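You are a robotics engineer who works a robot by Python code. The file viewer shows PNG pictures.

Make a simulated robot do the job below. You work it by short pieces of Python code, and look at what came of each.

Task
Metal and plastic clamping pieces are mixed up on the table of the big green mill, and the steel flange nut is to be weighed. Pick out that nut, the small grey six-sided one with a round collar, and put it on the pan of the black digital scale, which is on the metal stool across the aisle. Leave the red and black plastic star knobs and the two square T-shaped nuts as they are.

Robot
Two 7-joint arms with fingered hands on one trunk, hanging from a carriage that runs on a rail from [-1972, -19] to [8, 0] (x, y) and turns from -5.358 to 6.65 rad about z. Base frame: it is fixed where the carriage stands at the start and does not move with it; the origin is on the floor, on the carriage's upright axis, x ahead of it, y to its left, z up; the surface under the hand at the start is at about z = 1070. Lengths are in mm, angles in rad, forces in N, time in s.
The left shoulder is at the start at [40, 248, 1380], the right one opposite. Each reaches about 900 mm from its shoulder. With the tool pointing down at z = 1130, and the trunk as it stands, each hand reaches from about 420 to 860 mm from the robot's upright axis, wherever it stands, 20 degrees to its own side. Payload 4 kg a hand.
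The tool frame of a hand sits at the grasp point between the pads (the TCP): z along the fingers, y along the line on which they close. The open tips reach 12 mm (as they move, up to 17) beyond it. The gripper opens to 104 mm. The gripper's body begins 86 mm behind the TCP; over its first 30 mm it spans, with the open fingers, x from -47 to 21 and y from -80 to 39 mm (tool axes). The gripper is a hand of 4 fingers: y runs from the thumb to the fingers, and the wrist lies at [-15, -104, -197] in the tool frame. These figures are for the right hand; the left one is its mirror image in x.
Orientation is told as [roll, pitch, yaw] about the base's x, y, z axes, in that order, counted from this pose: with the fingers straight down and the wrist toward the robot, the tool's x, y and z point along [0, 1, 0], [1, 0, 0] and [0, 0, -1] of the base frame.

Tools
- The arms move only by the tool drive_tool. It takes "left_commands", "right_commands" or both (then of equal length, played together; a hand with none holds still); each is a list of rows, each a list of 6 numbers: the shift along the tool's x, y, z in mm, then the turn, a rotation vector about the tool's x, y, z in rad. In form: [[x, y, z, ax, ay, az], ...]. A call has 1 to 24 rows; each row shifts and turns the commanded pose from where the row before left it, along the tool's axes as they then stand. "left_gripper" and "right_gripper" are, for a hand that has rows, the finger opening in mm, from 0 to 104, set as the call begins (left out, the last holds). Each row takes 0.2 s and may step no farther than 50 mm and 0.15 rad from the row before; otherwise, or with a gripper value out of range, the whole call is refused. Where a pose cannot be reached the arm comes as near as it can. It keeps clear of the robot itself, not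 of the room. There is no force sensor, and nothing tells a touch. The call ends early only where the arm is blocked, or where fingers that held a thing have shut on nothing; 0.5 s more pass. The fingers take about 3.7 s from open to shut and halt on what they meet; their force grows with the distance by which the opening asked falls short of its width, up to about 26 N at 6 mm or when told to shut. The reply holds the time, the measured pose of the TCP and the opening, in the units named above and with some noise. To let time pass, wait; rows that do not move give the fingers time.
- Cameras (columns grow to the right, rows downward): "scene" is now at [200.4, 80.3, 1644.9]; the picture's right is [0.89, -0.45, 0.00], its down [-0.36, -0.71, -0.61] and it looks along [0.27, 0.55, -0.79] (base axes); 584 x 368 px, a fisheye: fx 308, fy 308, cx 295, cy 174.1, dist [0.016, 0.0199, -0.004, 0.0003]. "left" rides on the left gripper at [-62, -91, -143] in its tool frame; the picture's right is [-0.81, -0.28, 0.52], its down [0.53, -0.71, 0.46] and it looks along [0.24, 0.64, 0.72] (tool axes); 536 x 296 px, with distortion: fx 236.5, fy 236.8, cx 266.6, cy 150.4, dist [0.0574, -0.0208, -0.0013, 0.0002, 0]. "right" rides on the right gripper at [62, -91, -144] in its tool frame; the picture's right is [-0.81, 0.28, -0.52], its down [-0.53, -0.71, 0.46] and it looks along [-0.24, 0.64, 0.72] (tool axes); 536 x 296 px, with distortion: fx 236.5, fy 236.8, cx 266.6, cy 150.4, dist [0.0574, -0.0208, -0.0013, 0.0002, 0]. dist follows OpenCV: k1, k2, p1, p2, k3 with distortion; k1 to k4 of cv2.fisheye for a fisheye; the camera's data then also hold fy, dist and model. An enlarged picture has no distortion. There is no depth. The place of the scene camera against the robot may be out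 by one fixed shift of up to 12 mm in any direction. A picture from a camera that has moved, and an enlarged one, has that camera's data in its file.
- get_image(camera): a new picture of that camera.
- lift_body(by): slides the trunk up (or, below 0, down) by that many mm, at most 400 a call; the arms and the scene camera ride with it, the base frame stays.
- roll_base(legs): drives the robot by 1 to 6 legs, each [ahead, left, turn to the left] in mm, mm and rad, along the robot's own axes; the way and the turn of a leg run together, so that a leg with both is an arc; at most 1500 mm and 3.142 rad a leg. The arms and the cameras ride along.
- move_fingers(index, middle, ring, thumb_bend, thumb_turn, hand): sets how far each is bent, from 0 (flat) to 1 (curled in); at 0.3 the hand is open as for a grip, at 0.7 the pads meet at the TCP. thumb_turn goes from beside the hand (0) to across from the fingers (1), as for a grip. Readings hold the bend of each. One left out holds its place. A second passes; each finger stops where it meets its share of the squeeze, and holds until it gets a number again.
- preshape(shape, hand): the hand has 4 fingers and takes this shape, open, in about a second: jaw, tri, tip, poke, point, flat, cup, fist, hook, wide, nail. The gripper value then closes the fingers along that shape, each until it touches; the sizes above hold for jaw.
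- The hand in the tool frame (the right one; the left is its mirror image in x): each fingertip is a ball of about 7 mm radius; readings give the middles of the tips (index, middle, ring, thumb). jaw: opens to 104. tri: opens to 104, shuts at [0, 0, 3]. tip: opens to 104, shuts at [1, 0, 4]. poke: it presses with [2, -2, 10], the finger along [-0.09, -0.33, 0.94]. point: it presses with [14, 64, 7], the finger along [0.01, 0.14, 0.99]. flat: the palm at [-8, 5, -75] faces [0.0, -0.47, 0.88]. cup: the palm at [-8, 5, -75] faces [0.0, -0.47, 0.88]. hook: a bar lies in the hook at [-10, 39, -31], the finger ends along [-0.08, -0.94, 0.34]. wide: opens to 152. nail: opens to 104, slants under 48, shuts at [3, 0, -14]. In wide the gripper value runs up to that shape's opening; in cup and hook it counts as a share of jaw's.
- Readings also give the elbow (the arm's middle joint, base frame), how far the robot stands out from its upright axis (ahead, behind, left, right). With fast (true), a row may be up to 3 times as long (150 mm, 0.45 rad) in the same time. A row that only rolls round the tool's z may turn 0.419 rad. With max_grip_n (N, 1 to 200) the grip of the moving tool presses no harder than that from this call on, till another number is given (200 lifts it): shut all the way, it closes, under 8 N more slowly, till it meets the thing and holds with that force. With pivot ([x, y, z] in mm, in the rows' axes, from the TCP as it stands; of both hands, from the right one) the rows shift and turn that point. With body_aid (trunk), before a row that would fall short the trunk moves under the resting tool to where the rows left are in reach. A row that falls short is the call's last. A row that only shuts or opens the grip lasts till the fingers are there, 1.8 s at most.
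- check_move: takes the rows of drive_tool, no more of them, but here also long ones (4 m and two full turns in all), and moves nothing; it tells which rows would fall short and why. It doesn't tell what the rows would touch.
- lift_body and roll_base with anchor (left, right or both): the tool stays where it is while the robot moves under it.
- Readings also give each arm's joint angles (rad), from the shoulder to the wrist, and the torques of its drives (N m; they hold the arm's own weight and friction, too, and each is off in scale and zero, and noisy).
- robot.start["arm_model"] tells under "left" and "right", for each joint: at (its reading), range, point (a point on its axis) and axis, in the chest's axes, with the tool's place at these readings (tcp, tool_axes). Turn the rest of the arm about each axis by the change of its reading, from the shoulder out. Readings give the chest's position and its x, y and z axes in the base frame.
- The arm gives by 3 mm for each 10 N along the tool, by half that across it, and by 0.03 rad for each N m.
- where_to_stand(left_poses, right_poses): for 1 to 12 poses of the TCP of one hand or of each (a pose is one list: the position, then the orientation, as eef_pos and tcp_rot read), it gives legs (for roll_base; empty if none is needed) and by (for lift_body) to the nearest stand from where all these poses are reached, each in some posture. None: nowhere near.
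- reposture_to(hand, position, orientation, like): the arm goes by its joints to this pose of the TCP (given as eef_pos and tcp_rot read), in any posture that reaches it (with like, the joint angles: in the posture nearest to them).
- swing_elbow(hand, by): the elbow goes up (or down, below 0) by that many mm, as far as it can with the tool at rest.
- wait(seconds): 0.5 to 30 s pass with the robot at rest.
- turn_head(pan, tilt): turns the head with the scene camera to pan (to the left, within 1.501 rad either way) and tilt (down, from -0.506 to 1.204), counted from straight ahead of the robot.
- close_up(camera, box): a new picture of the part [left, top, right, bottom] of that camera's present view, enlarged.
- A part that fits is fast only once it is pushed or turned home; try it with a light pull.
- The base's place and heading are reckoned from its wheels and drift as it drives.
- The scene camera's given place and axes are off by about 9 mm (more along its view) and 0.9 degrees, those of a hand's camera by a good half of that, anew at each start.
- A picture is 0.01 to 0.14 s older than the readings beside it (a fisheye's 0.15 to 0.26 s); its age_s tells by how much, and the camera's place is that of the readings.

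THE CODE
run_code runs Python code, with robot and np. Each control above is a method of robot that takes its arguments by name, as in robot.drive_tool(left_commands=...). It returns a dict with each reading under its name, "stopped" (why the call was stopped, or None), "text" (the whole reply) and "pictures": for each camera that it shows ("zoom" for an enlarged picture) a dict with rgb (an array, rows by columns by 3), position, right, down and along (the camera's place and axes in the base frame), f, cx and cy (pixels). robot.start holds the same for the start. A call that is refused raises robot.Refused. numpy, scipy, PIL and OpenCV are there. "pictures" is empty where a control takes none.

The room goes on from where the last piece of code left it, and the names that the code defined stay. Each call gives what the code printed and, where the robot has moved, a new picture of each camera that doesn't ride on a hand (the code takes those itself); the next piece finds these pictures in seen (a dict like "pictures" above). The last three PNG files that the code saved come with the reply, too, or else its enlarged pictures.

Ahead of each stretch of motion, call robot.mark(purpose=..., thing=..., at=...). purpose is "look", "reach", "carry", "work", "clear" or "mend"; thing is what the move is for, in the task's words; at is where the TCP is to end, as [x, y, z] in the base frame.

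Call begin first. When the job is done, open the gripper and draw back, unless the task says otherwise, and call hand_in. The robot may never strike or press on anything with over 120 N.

Request:
begin()

```text
The code runs in /workdir/runs/start0.
time: 0.0
left_eef_pos: [402.0, 468.5, 1283.3]
left_tcp_rot: [-0.001, -0.002, 0.0]
left_gripper_width: 103.5
left_shape: jaw
left_bend: [0.3, 0.3, 0.3, 0.3, 0.97]
left_fingertips: [[-6.0, 57.8, 2.5], [11.4, 58.8, 3.7], [28.5, 59.7, 0.0], [0.1, -59.5, 1.5]]
left_joint angles: [-0.175, 1.096, 0.78, 2.194, 1.257, -1.677, 0.264]
left_joint torques: [5.97, 12.77, 5.69, 4.5, -0.33, 0.76, -0.02]
left_elbow: [37.6, 549.1, 1250.4]
right_eef_pos: [634.8, -48.2, 1352.8]
right_tcp_rot: [0.0, -0.001, -0.002]
right_gripper_width: 103.4
right_shape: jaw
right_bend: [0.3, 0.3, 0.3, 0.3, 0.97]
right_fingertips: [[6.2, 57.8, 3.3], [-11.3, 59.0, 3.9], [-28.3, 58.2, 0.2], [0.3, -59.6, 1.3]]
right_joint angles: [1.655, 0.365, -1.222, 1.431, -2.105, 1.613, -2.178]
right_joint torques: [20.27, 4.07, 6.88, 0.95, -0.37, -0.92, 0.28]
right_elbow: [349.7, -338.9, 1416.7]
trunk travel left (down, up): [-502.0, 261.0]
robot x, y, heading: [-4.3, -0.4, -0.002]
stands out: [711.0, 94.0, 619.0, 415.0]
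chest position: [0.8, 0.1, 1380.6]
chest axes: [[1.0, 0.0, 0.0], [0.0, 1.0, 0.0], [0.0, 0.0, 1.0]]
head pan, tilt: [1.105, 0.915]
at 0 s; pictures: scene
```

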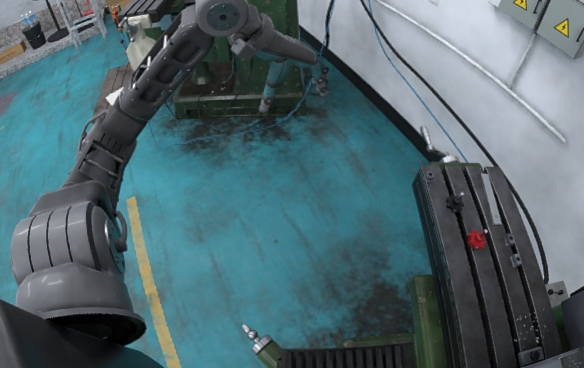

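```python
from PIL import Image
import cv2, json
print(robot.start.keys())
print(robot.start['arm_model'])
p=robot.start['pictures']['scene']
print({k:v for k,v in p.items() if k!='rgb'})
def save(p,name,s=1):
    im=Image.fromarray(np.array(p['rgb']).astype('uint8'))
    if s!=1: im=im.resize((int(im.width*s),int(im.height*s)),Image.LANCZOS)
    im.save(name)
z=robot.close_up(camera='scene',box=[400,150,560,290])['pictures']['zoom']
print({k:v for k,v in z.items() if k!='rgb'}, z['rgb'].shape)
save(z,'z.png')
l=robot.get_image(camera='left')['pictures']['left'];save(l,'l.png',2)
r=robot.get_image(camera='right')['pictures']['right'];save(r,'r.png',2)
```

```text
dict_keys(['stopped', 'text', 'time', 'left_eef_pos', 'left_tcp_rot', 'left_gripper_width', 'left_shape', 'left_bend', 'left_fingertips', 'left_joint angles', 'left_joint torques', 'left_elbow', 'right_eef_pos', 'right_tcp_rot', 'right_gripper_width', 'right_shape', 'right_bend', 'right_fingertips', 'right_joint angles', 'right_joint torques', 'right_elbow', 'trunk travel left (down, up)', 'robot x, y, heading', 'stands out', 'chest position', 'chest axes', 'head pan, tilt', 'pictures', 'arm_model'])
{'left': {'at': [-0.17523, 1.09659, 0.78069, 2.19458, 1.25734, -1.67674, 0.26285], 'range': [[-1.15192, 2.96706], [-0.40143, 2.56563], [-2.56563, 2.56563], [0.03491, 2.51327], [-2.86234, 2.86234], [-2.00713, 2.00713], [-3.00197, 3.00197]], 'point': [[40.0, 176.5, 0.0], [40.0, 248.3, 0.0], [32.2, 334.9, -43.8], [39.0, 546.8, -130.7], [130.7, 545.7, -58.6], [298.7, 483.8, 99.8], [331.8, 483.8, 55.8]], 'axis': [[0.0, -1.0, 0.0], [0.9847, 0.0, -0.1743], [0.0796, -0.8896, 0.4497], [0.5828, -0.3245, -0.7451], [-0.7029, 0.2588, -0.6625], [-0.2082, -0.9655, -0.1563], [-0.6019, 0.0006, 0.7986]], 'slides': [False, False, False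, False, False, False, False], 'tcp': [403.1, 468.7, -97.5], 'tool_axes': [[0.0007, 1.0, -0.0002], [1.0, -0.0007, 0.0001], [0.0001, -0.0002, -1.0]]}, 'right': {'at': [1.65475, 0.36442, -1.22191, 1.43117, -2.10452, 1.61181, -2.17817], 'range': [[-1.15192, 2.96706], [-0.40143, 2.56563], [-2.56563, 2.56563], [0.03491, 2.51327], [-2.86234, 2.86234], [-2.00713, 2.00713], [-3.00197, 3.00197]], 'point': [[40.0, -176.5, 0.0], [40.0, -248.3, 0.0], [130.6, -283.0, 7.6], [351.5, -336.9, 36.8], [427.1, -259.3, 79.9], [530.3, -63.3, 169.8], [563.4, -63.3, 125.8]], 'axis': [[0.0, -1.0, 0.0], [0.0838, 0.0, -0.9965], [0.9311, -0.3564, 0.0783], [-0.2002, -0.3195, 0.9262], [0.4317, 0.8199, 0.3761], [-0.6554, 0.5716, -0.4937], [0.6015, -0.0003, -0.7989]], 'slides': [False, False, False, False, False, False, False], 'tcp': [634.7, -48.3, -27.5], 'tool_axes': [[0.0011, 1.0, 0.0004], [1.0, -0.0011, -0.0004], [-0.0004, 0.0004, -1.0]]}}
{'position': array([ 200.4,   80.3, 1644.9]), 'right': array([ 0.8935, -0.449 ,  0.    ]), 'down': array([-0.3556, -0.7076, -0.6105]), 'along': array([ 0.2742,  0.5455, -0.792 ]), 'f': 308.0, 'cx': 295.0, 'cy': 174.1, 'fy': 308.0, 'dist': array([ 0.016 ,  0.0199, -0.004 ,  0.0003]), 'model': 'fisheye', 'age_s': 0.191}
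{'position': array([ 200.4,   80.3, 1644.9]), 'right': array([ 0.8935, -0.449 ,  0.    ]), 'down': array([-0.3556, -0.7076, -0.6105]), 'along': array([ 0.2742,  0.5455, -0.792 ]), 'f': 696.8, 'cx': -247.4, 'cy': 145.6, 'age_s': 0.191} (584, 584, 3)
at 0 s; pictures: z.png, l.png, r.png
```

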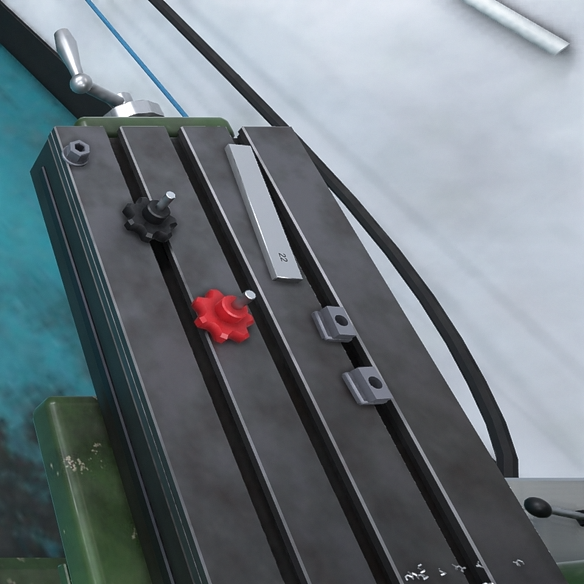

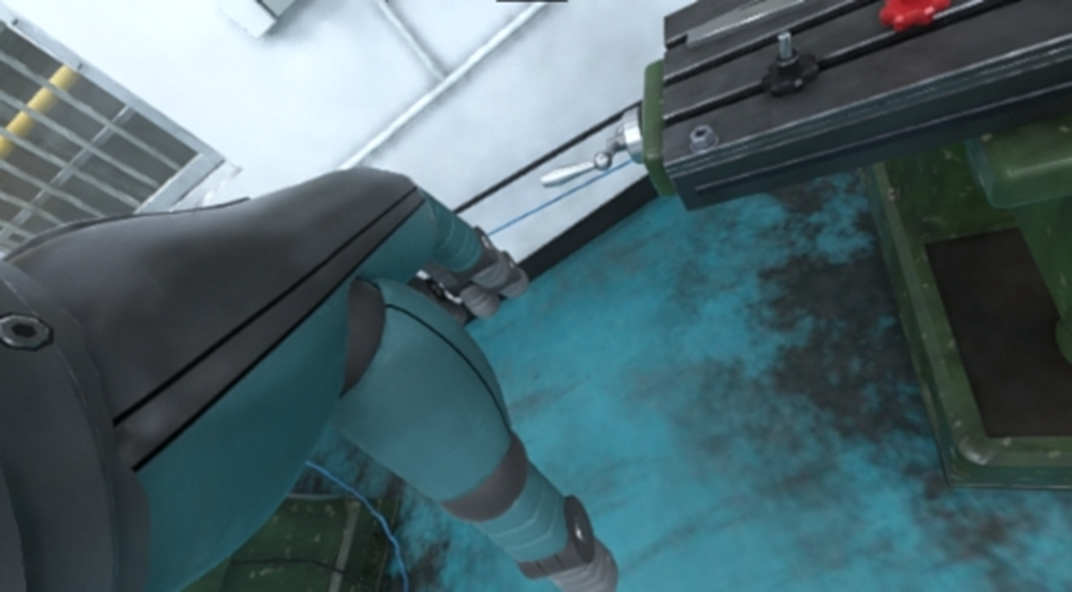

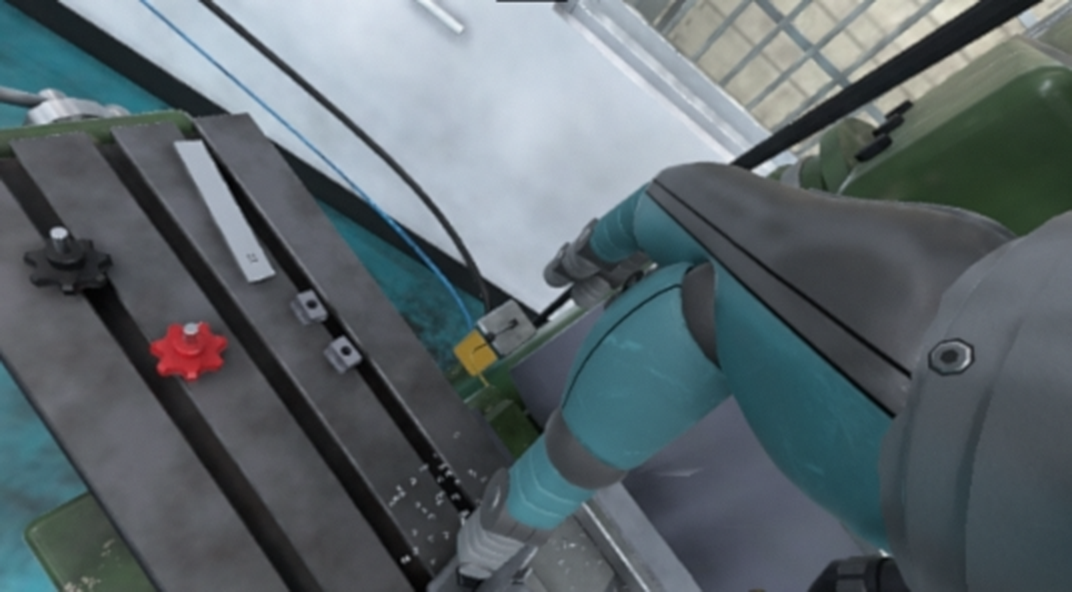

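```python
from scipy.spatial.transform import Rotation as Rot
def ray(p,u,v):
    f=p['f'];fy=p.get('fy',f)
    K=np.array([[f,0,p['cx']],[0,fy,p['cy']],[0,0,1.]])
    pt=np.array([[[u,v]]],float)
    if p.get('model')=='fisheye': x,y=cv2.fisheye.undistortPoints(pt,K,np.array(p['dist'],float))[0,0]
    elif p.get('dist') is not None: x,y=cv2.undistortPoints(pt,K,np.array(p['dist'],float))[0,0]
    else: x,y=(u-p['cx'])/f,(v-p['cy'])/fy
    d=x*np.array(p['right'])+y*np.array(p['down'])+np.array(p['along'])
    return np.array(p['position'],float),d/np.linalg.norm(d)
def onz(p,u,v,z):
    o,d=ray(p,u,v);return o+d*(z-o[2])/d[2]
def proj(p,P):
    P=np.atleast_2d(np.array(P,float))-p['position']
    C=np.stack([P@p['right'],P@p['down'],P@p['along']],1)
    f=p['f'];fy=p.get('fy',f)
    K=np.array([[f,0,p['cx']],[0,fy,p['cy']],[0,0,1.]])
    if p.get('model')=='fisheye': return cv2.fisheye.projectPoints(C[None],np.zeros(3),np.zeros(3),K,np.array(p['dist'],float))[0][0]
    d=np.array(p['dist'],float) if p.get('dist') is not None else np.zeros(5)
    return cv2.projectPoints(C,np.zeros(3),np.zeros(3),K,d)[0][:,0]
def tri(rs):
    A=np.zeros((3,3));b=np.zeros(3)
    for o,d in rs:
        M=np.eye(3)-np.outer(d,d);A+=M;b+=M@o
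    P=np.linalg.solve(A,b)
    return P,[float(np.linalg.norm(np.cross(P-o,d))) for o,d in rs]
def meta(p): return {k:v for k,v in p.items() if k!='rgb'}
z1=robot.close_up(camera='scene',box=[410,155,450,195])['pictures']['zoom'];save(z1,'z1.png');print(meta(z1))
z2=robot.close_up(camera='left',box=[326,44,376,94])['pictures']['zoom'];save(z2,'z2.png');print(meta(z2))
z3=robot.close_up(camera='left',box=[310,0,490,110])['pictures']['zoom'];save(z3,'z3.png');print(meta(z3))
```

```text
{'position': array([ 200.4,   80.3, 1644.9]), 'right': array([ 0.8935, -0.449 ,  0.    ]), 'down': array([-0.3556, -0.7076, -0.6105]), 'along': array([ 0.2742,  0.5455, -0.792 ]), 'f': 2178.6, 'cx': -730.2, 'cy': 285.0, 'age_s': 0.191}
{'position': array([ 312.6,  406. , 1426.3]), 'right': array([-0.2759, -0.8099, -0.5177]), 'down': array([-0.7125,  0.5338, -0.4554]), 'along': array([ 0.6451,  0.2433, -0.7243]), 'f': 1410.4, 'cx': -228.4, 'cy': 624.1, 'age_s': 0.019}
{'position': array([ 312.6,  406. , 1426.3]), 'right': array([-0.2759, -0.8099, -0.5177]), 'down': array([-0.7125,  0.5338, -0.4554]), 'along': array([ 0.6451,  0.2433, -0.7243]), 'f': 642.2, 'cx': -82.8, 'cy': 398.6, 'age_s': 0.019}
at 0 s; pictures: z1.png, z2.png, z3.png
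```

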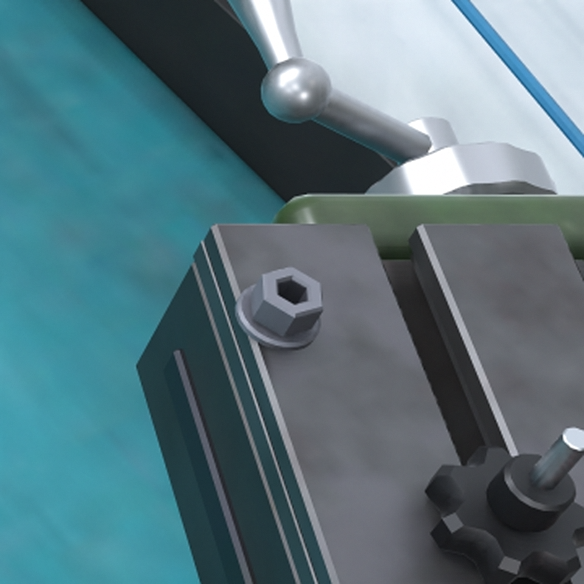

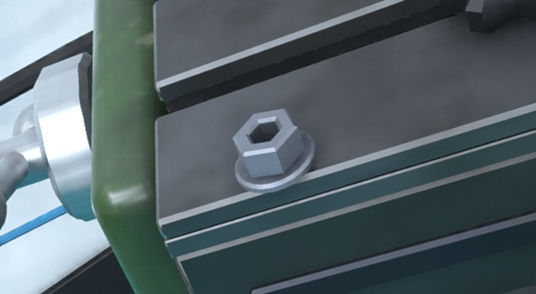

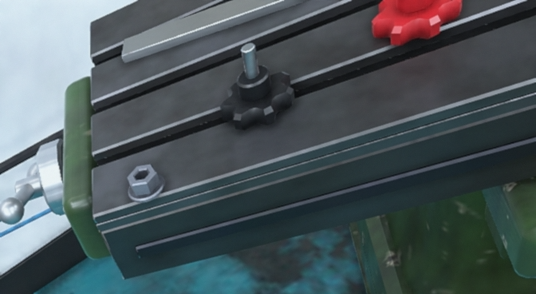

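```python
print('nut top',tri([ray(z1,292,291),ray(z2,264,132)]))
print('corner',tri([ray(z1,217,225),ray(z2,159,218)]))
print('slot corner',tri([ray(z1,368,225),ray(z2,157,119)]))
print('slot corner2',tri([ray(z1,423,225),ray(z2,158,83)]))
print('black stud',tri([ray(z1,575,438),ray(z3,248,46),ray(r,59.5/2,233/2)]))
print('black stud',tri([ray(z1,575,438),ray(z3,248,46)]))
print('black stud',tri([ray(z3,248,46),ray(r,59.5/2,233/2)]))
for zz in (1070,):
    print([onz(z1,*q,zz).round(1) for q in [(217,225),(331,583),(368,225)]])
    print([onz(z2,*q,zz).round(1) for q in [(159,218),(535,104),(157,119)]])
for zz in (1085,):
    print([onz(z1,*q,zz).round(1) for q in [(263,275),(291,266),(320,282),(322,307),(293,317),(264,300)]])
    print([onz(z2,*q,zz).round(1) for q in [(233,138),(253,114),(284,109),(296,127),(276,151),(244,156)]])
```

```text
nut top (array([ 670.06185501,  306.84062122, 1098.80720369]), [5.213034356558115, 5.213034356558076])
corner (array([ 679.47226627,  344.68937877, 1084.93365602]), [5.167559012987697, 5.167559012987892])
slot corner (array([ 726.21912547,  323.26596076, 1081.51853813]), [5.905693376815625, 5.905693376815611])
slot corner2 (array([ 742.0331573 ,  314.82597912, 1081.72013904]), [6.113273997161184, 6.113273997160939])
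black stud (array([ 694.76096355,  215.04459181, 1117.27273802]), [8.306986348011234, 8.530279099083067, 6.4172987436707425])
black stud (array([ 677.48353287,  218.20379188, 1130.17762999]), [4.912915240427427, 4.912915240427448])
black stud (array([ 696.84319817,  210.2952931 , 1114.47890848]), [5.899223840965939, 5.899223840966054])
[array([ 699.1,  354.5, 1070. ]), array([ 634.3,  231.3, 1070. ]), array([ 745. ,  331.5, 1070. ])]
[array([ 687.8,  341.6, 1070. ]), array([ 635.6,  239.1, 1070. ]), array([ 730.9,  320.2, 1070. ])]
[array([ 685.1,  324.4, 1085. ]), array([ 695.9,  323.1, 1085. ]), array([ 699.6,  313.9, 1085. ]), array([ 692.9,  305.8, 1085. ]), array([ 681.8,  306.9, 1085. ]), array([ 678.2,  316.4, 1085. ])]
[array([ 683.4,  310.7, 1085. ]), array([ 687.4,  301.2, 1085. ]), array([ 680.9,  293.5, 1085. ]), array([ 670.8,  295. , 1085. ]), array([ 666.9,  304.3, 1085. ]), array([ 673.4,  312.2, 1085. ])]
at 0 s; pictures: none, as the robot has not moved
```

```python
R0=np.array([[0,1,0],[1,0,0],[0,0,-1.]]).T
def Rof(rpy): return Rot.from_euler('xyz',rpy).as_matrix()@R0
def pose(s,h='left'): return np.array(s[h+'_eef_pos'],float),Rof(s[h+'_tcp_rot'])
def rows_from(P0,Rm0,pts):
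    rows=[];p,Rm=P0,Rm0
    for q,Q in pts:
        rows.append([*(Rm.T@(q-p)).tolist(),*Rot.from_matrix(Rm.T@Q).as_rotvec().tolist()]);p,Rm=q,Q
    return rows
def line(P0,Rm0,P1,Rm1,n,ease=True):
    w=Rot.from_matrix(Rm0.T@Rm1).as_rotvec();pts=[]
    for i in range(1,n+1):
        t=i/n
        if ease: t=0.5*t+0.5*(3*t*t-2*t**3)
        pts.append((P0+(np.array(P1,float)-P0)*t,Rm0@Rot.from_rotvec(w*t).as_matrix()))
    return pts
def show(s,h='left'):
    for k in ['stopped','time',h+'_eef_pos',h+'_tcp_rot',h+'_gripper_width',h+'_shape',h+'_bend',h+'_fingertips',h+'_joint angles',h+'_elbow','robot x, y, heading','chest position','stands out','head pan, tilt']:
        print(k,s.get(k))
s0=robot.start
P,Rm=pose(s0)
for yaw in (22,-38):
    Q=Rof([0,0,np.radians(yaw)])
    rows=rows_from(P,Rm,[(np.array([678,305,1160.]),Q),(np.array([678,305,1085.]),Q)])
    print(yaw,robot.check_move(left_commands=rows)['text'])
g=robot.close_up(camera='left',box=[340,57,362,79]);print(g.keys())
z4=g['pictures']['zoom'];save(z4,'z4.png',2);print(meta(z4))
z5=robot.close_up(camera='scene',box=[420,165,440,185])['pictures']['zoom'];save(z5,'z5.png');print(meta(z5))
z6=robot.close_up(camera='right',box=[0,40,200,200])['pictures']['zoom'];save(z6,'z6.png',2);print(meta(z6))
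```

```text
22 every row is in reach
left fingertips at the last pose, as now bent (base frame): [[735.0, 321.0, 1081.0], [729.0, 337.0, 1080.0], [724.0, 354.0, 1084.0], [624.0, 283.0, 1082.0]]
-38 every row is in reach
left fingertips at the last pose, as now bent (base frame): [[721.0, 265.0, 1081.0], [732.0, 277.0, 1080.0], [743.0, 290.0, 1084.0], [632.0, 342.0, 1082.0]]
dict_keys(['stopped', 'text', '13.51 times; it has an f, cx and cy of its own', 'pictures'])
{'position': array([ 312.6,  406. , 1426.3]), 'right': array([-0.2759, -0.8099, -0.5177]), 'down': array([-0.7125,  0.5338, -0.4554]), 'along': array([ 0.6451,  0.2433, -0.7243]), 'f': 3194.1, 'cx': -856.6, 'cy': 1242.0, 'age_s': 0.019}
{'position': array([ 200.4,   80.3, 1644.9]), 'right': array([ 0.8935, -0.449 ,  0.    ]), 'down': array([-0.3556, -0.7076, -0.6105]), 'along': array([ 0.2742,  0.5455, -0.792 ]), 'f': 2178.6, 'cx': -726.3, 'cy': 285.0, 'age_s': 0.191}
{'position': array([ 545.2,   13.5, 1496.2]), 'right': array([ 0.2734, -0.8111,  0.5171]), 'down': array([-0.7139, -0.5313, -0.456 ]), 'along': array([ 0.6446, -0.2445, -0.7243]), 'f': 440.1, 'cx': 499.5, 'cy': 201.7, 'age_s': 0.039}
at 0 s; pictures: scene, z4.png, z5.png, z6.png
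```

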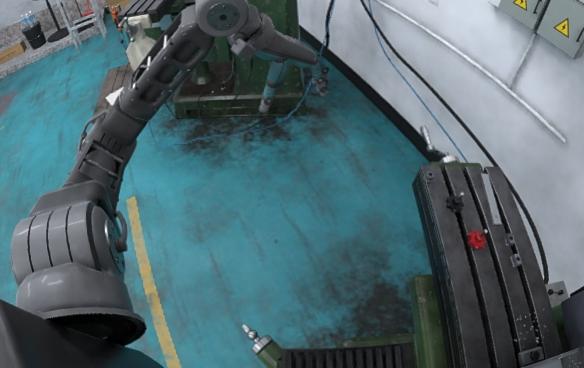

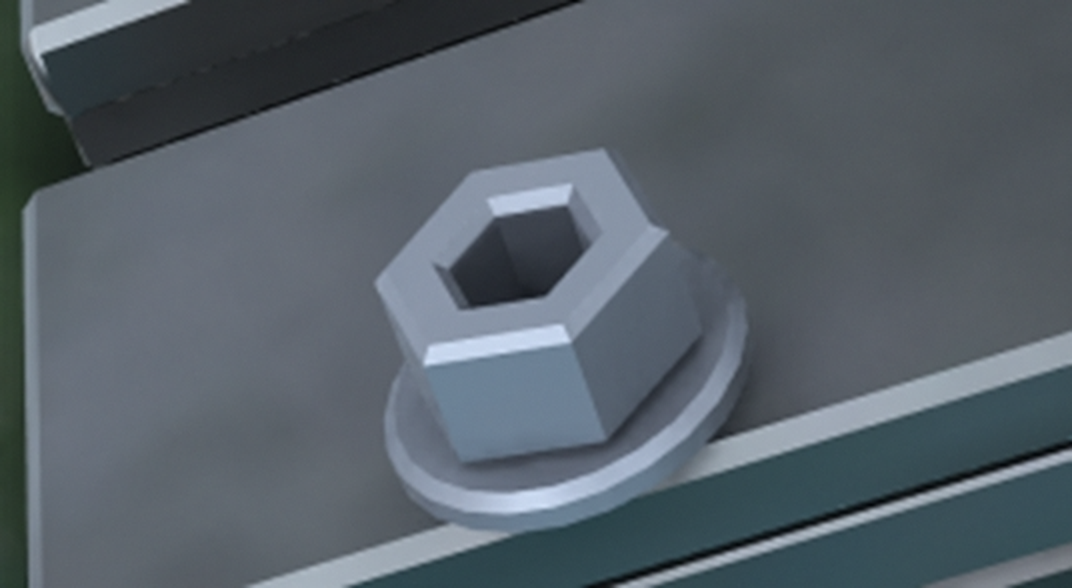

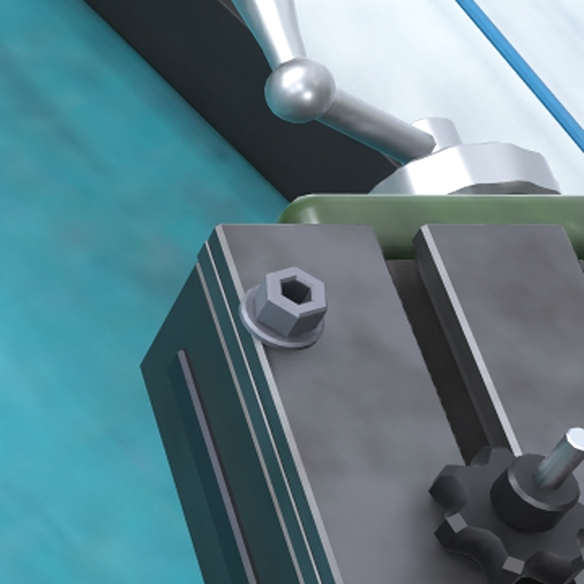

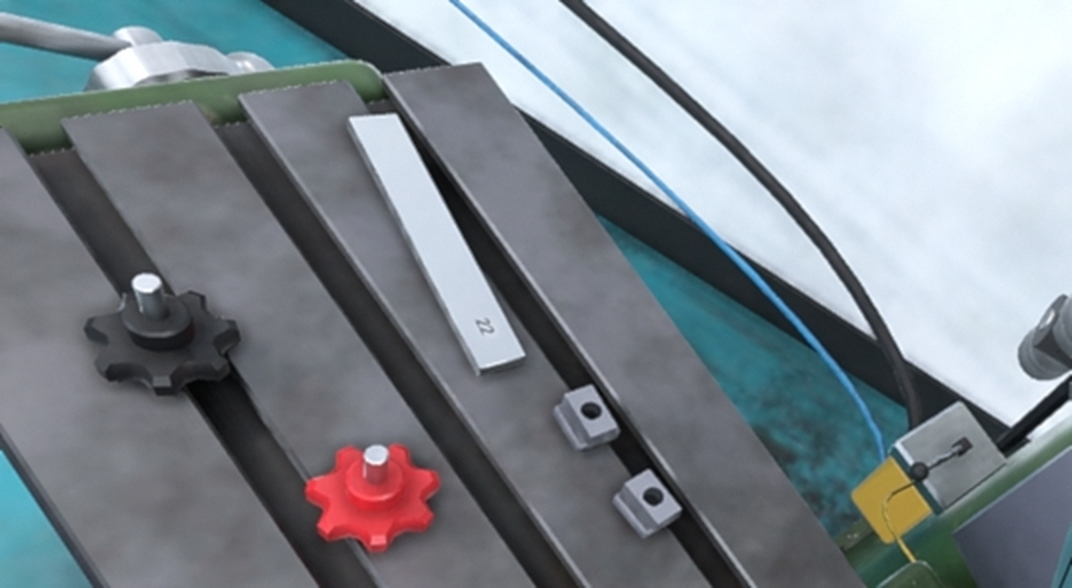

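```python
from scipy.optimize import least_squares
def h2(q): return (np.array(q,float)+.5)/2-.5
top=h2([(376,283),(472,172),(604,149),(652,224),(563,324),(430,347)])
ch=h2([(668,232),(570,341),(423,365)]);bot=h2([(700,333),(605,440),(463,463)])
def hexpts(cx,cy,z,rad,a,ks): return np.array([[cx+rad*np.cos(a-k*np.pi/3),cy+rad*np.sin(a-k*np.pi/3),z] for k in ks])
def res(x):
    cx,cy,a,r1,r2,c,hh=x;zt=1087
    return np.r_[(proj(z4,hexpts(cx,cy,zt,r1,a,range(6)))-top).ravel(),(proj(z4,hexpts(cx,cy,zt-c,r2,a,[3,4,5]))-ch).ravel(),(proj(z4,hexpts(cx,cy,zt-hh,r2,a,[3,4,5]))-bot).ravel()]
o=least_squares(res,[677,303,0.9,10,11,1,13]);print(o.x,np.degrees(o.x[2]),np.abs(o.fun).max())
im=cv2.resize(np.array(z4['rgb']).astype('uint8'),None,fx=2,fy=2,interpolation=cv2.INTER_CUBIC)
for zz,rr in [(1087-o.x[6],14.5),(1087-o.x[6]-3,15)]:
    for q in proj(z4,[[o.x[0]+rr*np.cos(t),o.x[1]+rr*np.sin(t),zz] for t in np.linspace(0,6.28,60)]): cv2.circle(im,tuple(((q+.5)*2).astype(int).tolist()),1,(255,0,0),-1)
Image.fromarray(im).save('o.png')
print([onz(z4,*h2(q),1087-o.x[6]-3) for q in [(250,585),(1070,333)]])
```

```text
[675.87588736 303.17440753   0.89562571   9.54840971  10.27172753
   0.75973554  10.88879309] 51.3155729556683 4.818545110708101
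[array([ 677.23755738,  328.43684212, 1073.11120691]), array([ 651.79675056,  277.71855104, 1073.11120691])]
at 0 s; pictures: o.png
```

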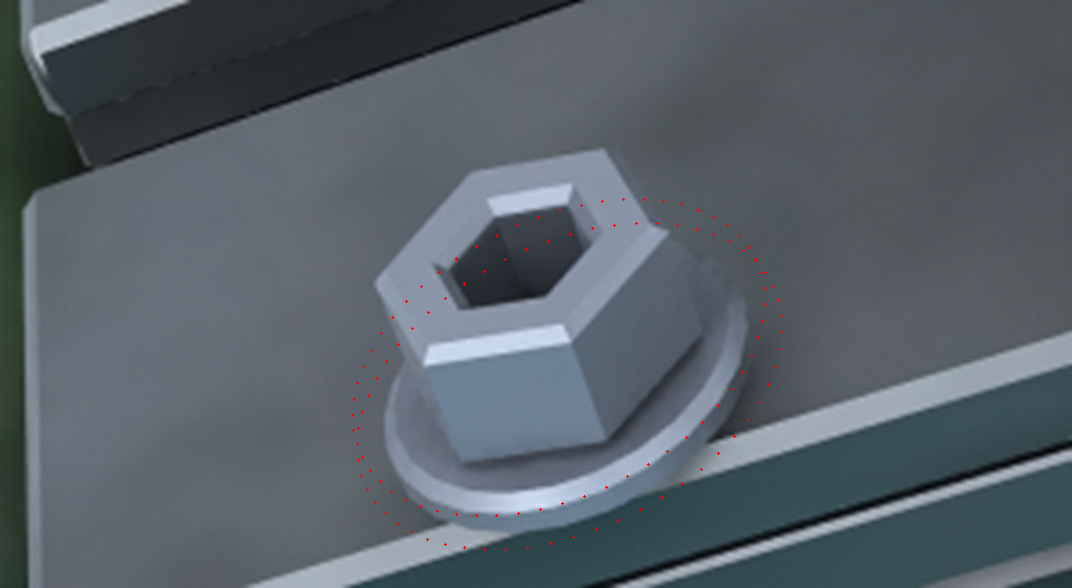

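```python
robot.mark(purpose='reach',thing='steel flange nut',at=[676,303,1086])
s=robot.preshape(shape='tip',hand='left');show(s)
cmdP,cmdR=np.array([402.5,468.6,1283.2]),Rof([0,0,0])
def go(P1,R1,n,ease=True,**kw):
    global cmdP,cmdR
    rows=rows_from(cmdP,cmdR,line(cmdP,cmdR,P1,R1,n,ease))
    s=robot.drive_tool(left_commands=rows,**kw)
    cmdP,cmdR=np.array(P1,float),R1
    return s
Rg=Rof([0,0,np.radians(21.5)])
s1=go([676,303,1150],Rg,10,left_gripper=46);show(s1);print(s1['pictures'].keys())
l1=robot.get_image(camera='left')['pictures']['left'];save(l1,'l1.png',2);print(meta(l1))
a1=robot.close_up(camera='left',box=[200,140,380,260])['pictures']['zoom'];save(a1,'a1.png',2);print(meta(a1))
b1=robot.close_up(camera='scene',box=[405,125,485,205])['pictures']['zoom'];save(b1,'b1.png');print(meta(b1))
```

```text
stopped None
time 0.9
left_eef_pos [402.0, 468.5, 1283.3]
left_tcp_rot [-0.001, -0.002, 0.0]
left_gripper_width 103.6
left_shape tip
left_bend [0.31, 0.9, 0.93, 0.3, 0.97]
left_fingertips [[0.1, 57.8, 3.6], [9.3, -2.5, -42.5], [25.3, -7.0, -51.9], [0.1, -59.5, 1.5]]
left_joint angles [-0.175, 1.096, 0.78, 2.196, 1.257, -1.677, 0.264]
left_elbow [37.6, 549.1, 1250.4]
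robot x, y, heading [-4.3, -0.4, -0.002]
chest position [0.8, 0.1, 1380.6]
stands out [711.0, 94.0, 619.0, 415.0]
head pan, tilt [1.105, 0.915]
stopped None
time 3.5
left_eef_pos [676.3, 301.4, 1151.1]
left_tcp_rot [0.003, 0.006, 0.374]
left_gripper_width 44.0
left_shape tip
left_bend [0.52, 0.93, 0.95, 0.53, 1.0]
left_fingertips [[0.1, 30.2, 3.7], [8.4, -2.3, -47.3], [23.9, -7.3, -55.1], [-0.6, -30.7, 2.8]]
left_joint angles [-1.052, 2.52, 0.684, 1.496, 1.368, -0.817, 1.358]
left_elbow [292.2, 421.3, 1496.0]
robot x, y, heading [-4.3, -0.4, -0.002]
chest position [0.8, 0.1, 1380.5]
stands out [730.0, 94.0, 504.0, 415.0]
head pan, tilt [1.105, 0.915]
dict_keys([])
{'position': array([ 616.8,  209.5, 1294.5]), 'right': array([ 0.0372, -0.8552, -0.5169]), 'down': array([-0.8606,  0.2356, -0.4516]), 'along': array([ 0.5081,  0.4616, -0.7272]), 'f': 236.5, 'cx': 266.6, 'cy': 150.4, 'fy': 236.8, 'dist': array([ 0.0574, -0.0208, -0.0013,  0.0002,  0.    ]), 'model': 'radial', 'age_s': 0.047}
{'position': array([ 616.8,  209.5, 1294.5]), 'right': array([ 0.0372, -0.8552, -0.5169]), 'down': array([-0.8606,  0.2356, -0.4516]), 'along': array([ 0.5081,  0.4616, -0.7272]), 'f': 584.3, 'cx': 211.4, 'cy': 25.6, 'age_s': 0.047}
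{'position': array([ 200.4,   80.3, 1644.7]), 'right': array([ 0.8935, -0.449 ,  0.    ]), 'down': array([-0.3556, -0.7076, -0.6106]), 'along': array([ 0.2742,  0.5456, -0.7919]), 'f': 1740.6, 'cx': -647.9, 'cy': 351.3, 'age_s': 0.186}
at 4 s; pictures: scene, l1.png, a1.png, b1.png
```

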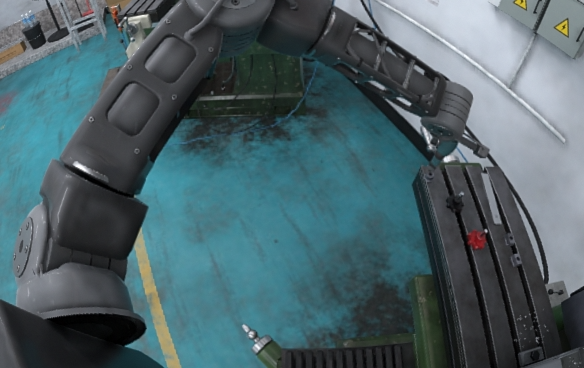

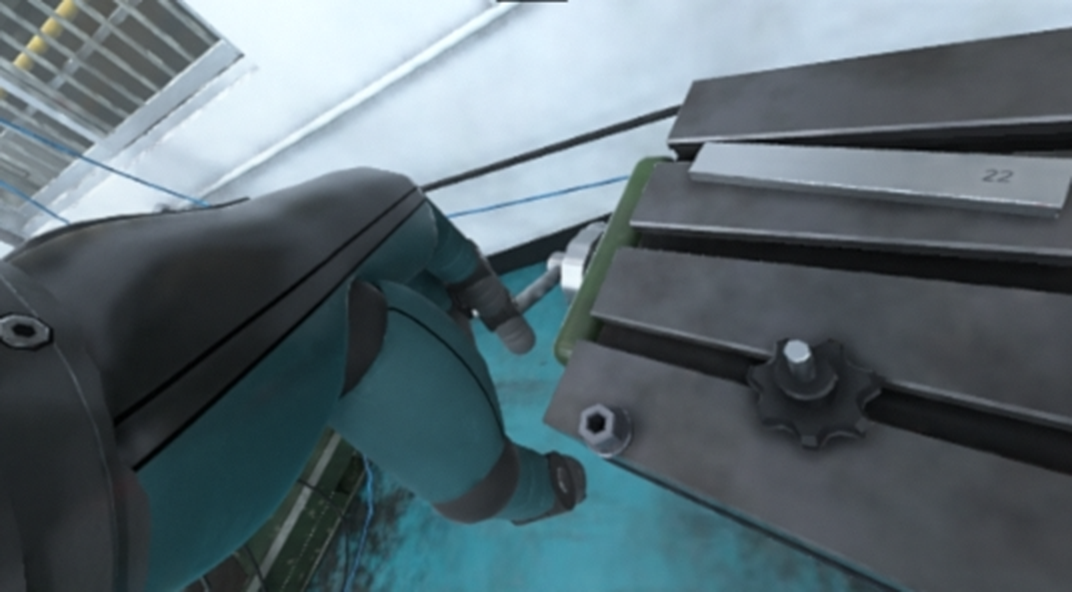

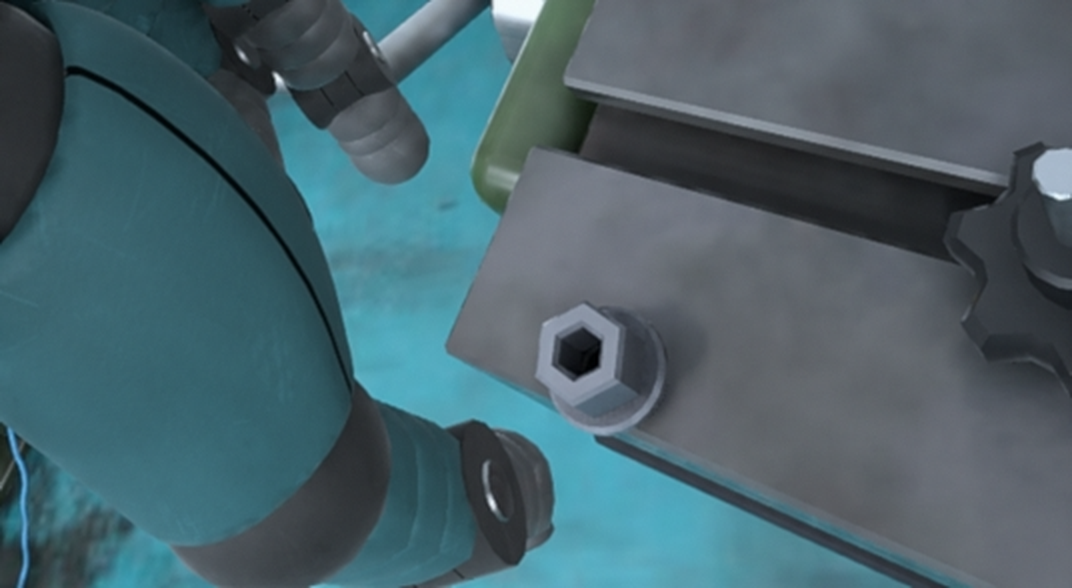

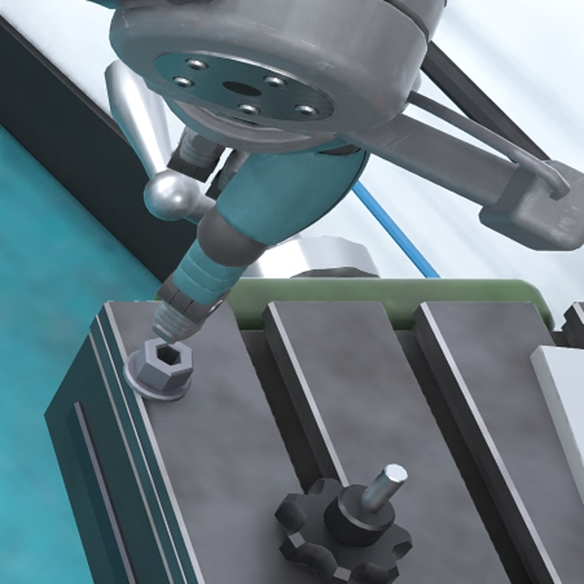

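```python
print('nut',tri([ray(z4,*top.mean(0)),ray(a1,*h2((578,351)))]))
print('corner',tri([ray(z2,159,218),ray(a1,*h2((448,347)))]))
print('slot c',tri([ray(z2,157,119),ray(a1,*h2((533,149)))]))
print('slot c2',tri([ray(z2,158,83),ray(a1,*h2((566,76)))]))
print('stud',tri([ray(z3,248,46),ray(l1,*h2((797,350)))]))
a2=robot.close_up(camera='left',box=[230,150,330,260])['pictures']['zoom'];print(meta(a2))
def tipsw(s):
    P,Rm=pose(s);return np.array([P+Rm@np.array(t) for t in s['left_fingertips']])
def overlay(p,pts,rad,name,sc=2):
    im=cv2.resize(np.array(p['rgb']).astype('uint8'),None,fx=sc,fy=sc,interpolation=cv2.INTER_CUBIC)
    for X in pts:
        d=X-p['position'];d/=np.linalg.norm(d);u=np.cross(d,[0,0,1.]);u/=np.linalg.norm(u);v=np.cross(d,u)
        for q in proj(p,[X]+[X+rad*(u*np.cos(t)+v*np.sin(t)) for t in np.linspace(0,6.28,40)]): cv2.circle(im,tuple(((q+.5)*sc).astype(int).tolist()),1,(255,0,0),-1)
    Image.fromarray(im).save(name)
T=tipsw(s1);print(T)
a3=robot.close_up(camera='left',box=[235,150,285,185])['pictures']['zoom'];print(meta(a3))
a4=robot.close_up(camera='left',box=[260,200,330,255])['pictures']['zoom'];print(meta(a4))
overlay(a3,T[[0]],7,'a3.png');overlay(a4,T[[3]],7,'a4.png')
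b2=robot.close_up(camera='scene',box=[415,140,455,180])['pictures']['zoom'];print(meta(b2))
overlay(b2,T[[0,3]],7,'b2.png')
```

```text
nut (array([ 683.2024307 ,  302.80130248, 1082.38574251]), [2.199655015893871, 2.199655015893923])
corner (array([ 693.02018164,  342.00229841, 1067.20065183]), [1.8725903256082752, 1.872590325608352])
slot c (array([ 738.17222866,  320.17914662, 1066.26200386]), [2.2402040481706735, 2.2402040481706536])
slot c2 (array([ 755.97615092,  311.18914235, 1065.43881845]), [2.5724885366310466, 2.5724885366312975])
stud (array([ 690.35328117,  210.87015541, 1114.84370997]), [2.0134408593968165, 2.013440859396842])
{'position': array([ 616.8,  209.5, 1294.5]), 'right': array([ 0.0372, -0.8552, -0.5169]), 'down': array([-0.8606,  0.2356, -0.4516]), 'along': array([ 0.5081,  0.4616, -0.7272]), 'f': 637.9, 'cx': 232.0, 'cy': 1.0, 'age_s': 0.047}
[[ 704.35061873  312.52843468 1147.21918433]
 [ 671.4063338   308.35067794 1198.43793518]
 [ 661.14165053  320.94789219 1206.3142586 ]
 [ 647.92318681  289.6273636  1148.48246193]]
{'position': array([ 616.8,  209.5, 1294.5]), 'right': array([ 0.0372, -0.8552, -0.5169]), 'down': array([-0.8606,  0.2356, -0.4516]), 'along': array([ 0.5081,  0.4616, -0.7272]), 'f': 1988.1, 'cx': 323.3, 'cy': 3.2, 'age_s': 0.047}
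{'position': array([ 616.8,  209.5, 1294.5]), 'right': array([ 0.0372, -0.8552, -0.5169]), 'down': array([-0.8606,  0.2356, -0.4516]), 'along': array([ 0.5081,  0.4616, -0.7272]), 'f': 1279.5, 'cx': 115.1, 'cy': -266.8, 'age_s': 0.047}
{'position': array([ 200.4,   80.3, 1644.7]), 'right': array([ 0.8935, -0.449 ,  0.    ]), 'down': array([-0.3556, -0.7076, -0.6106]), 'along': array([ 0.2742,  0.5456, -0.7919]), 'f': 2178.6, 'cx': -775.5, 'cy': 401.3, 'age_s': 0.186}
at 4 s; pictures: a3.png, a4.png, b2.png
```

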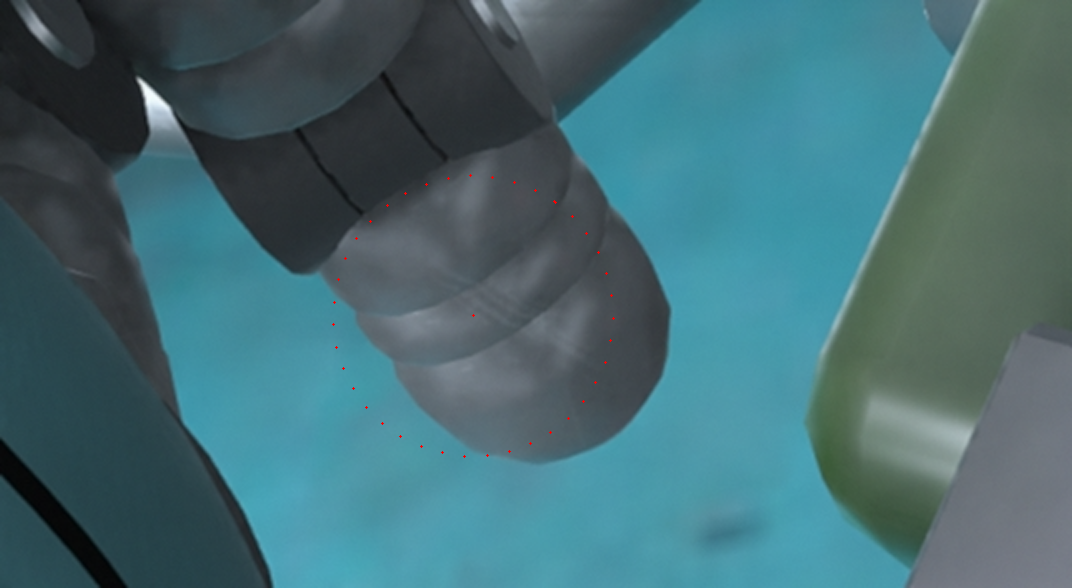

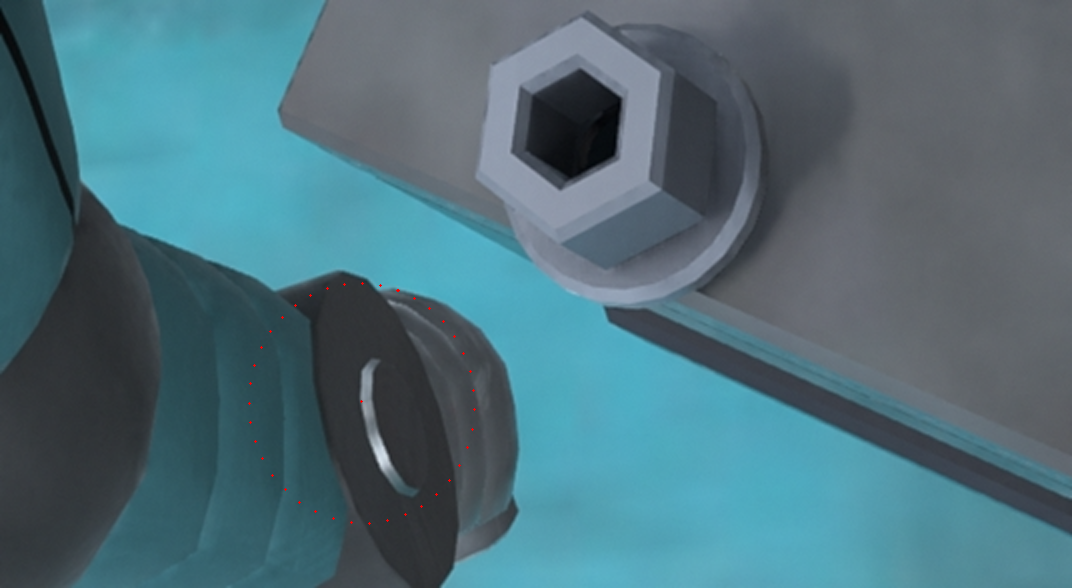

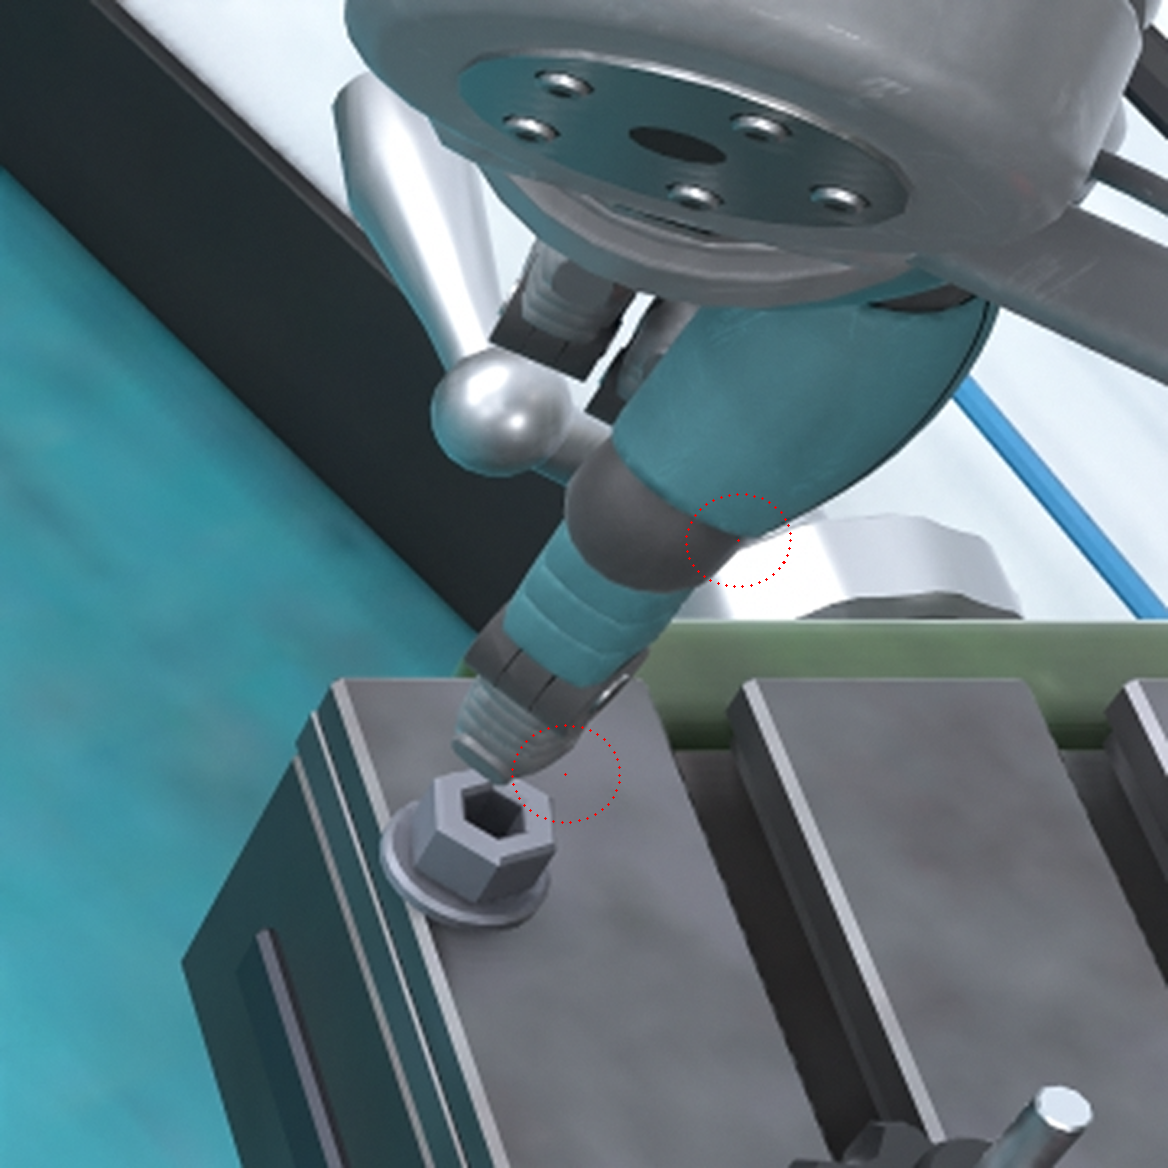

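```python
a5=robot.close_up(camera='left',box=[250,30,536,230])['pictures']['zoom'];print(meta(a5));save(a5,'a5.png',2)
save(z3,'z3.png',2);save(z,'z.png',2)
```

```text
{'position': array([ 616.8,  209.5, 1294.5]), 'right': array([ 0.0372, -0.8552, -0.5169]), 'down': array([-0.8606,  0.2356, -0.4516]), 'along': array([ 0.5081,  0.4616, -0.7272]), 'f': 351.4, 'cx': 136.9, 'cy': 175.9, 'age_s': 0.047}
at 4 s; pictures: a5.png, z3.png, z.png
```

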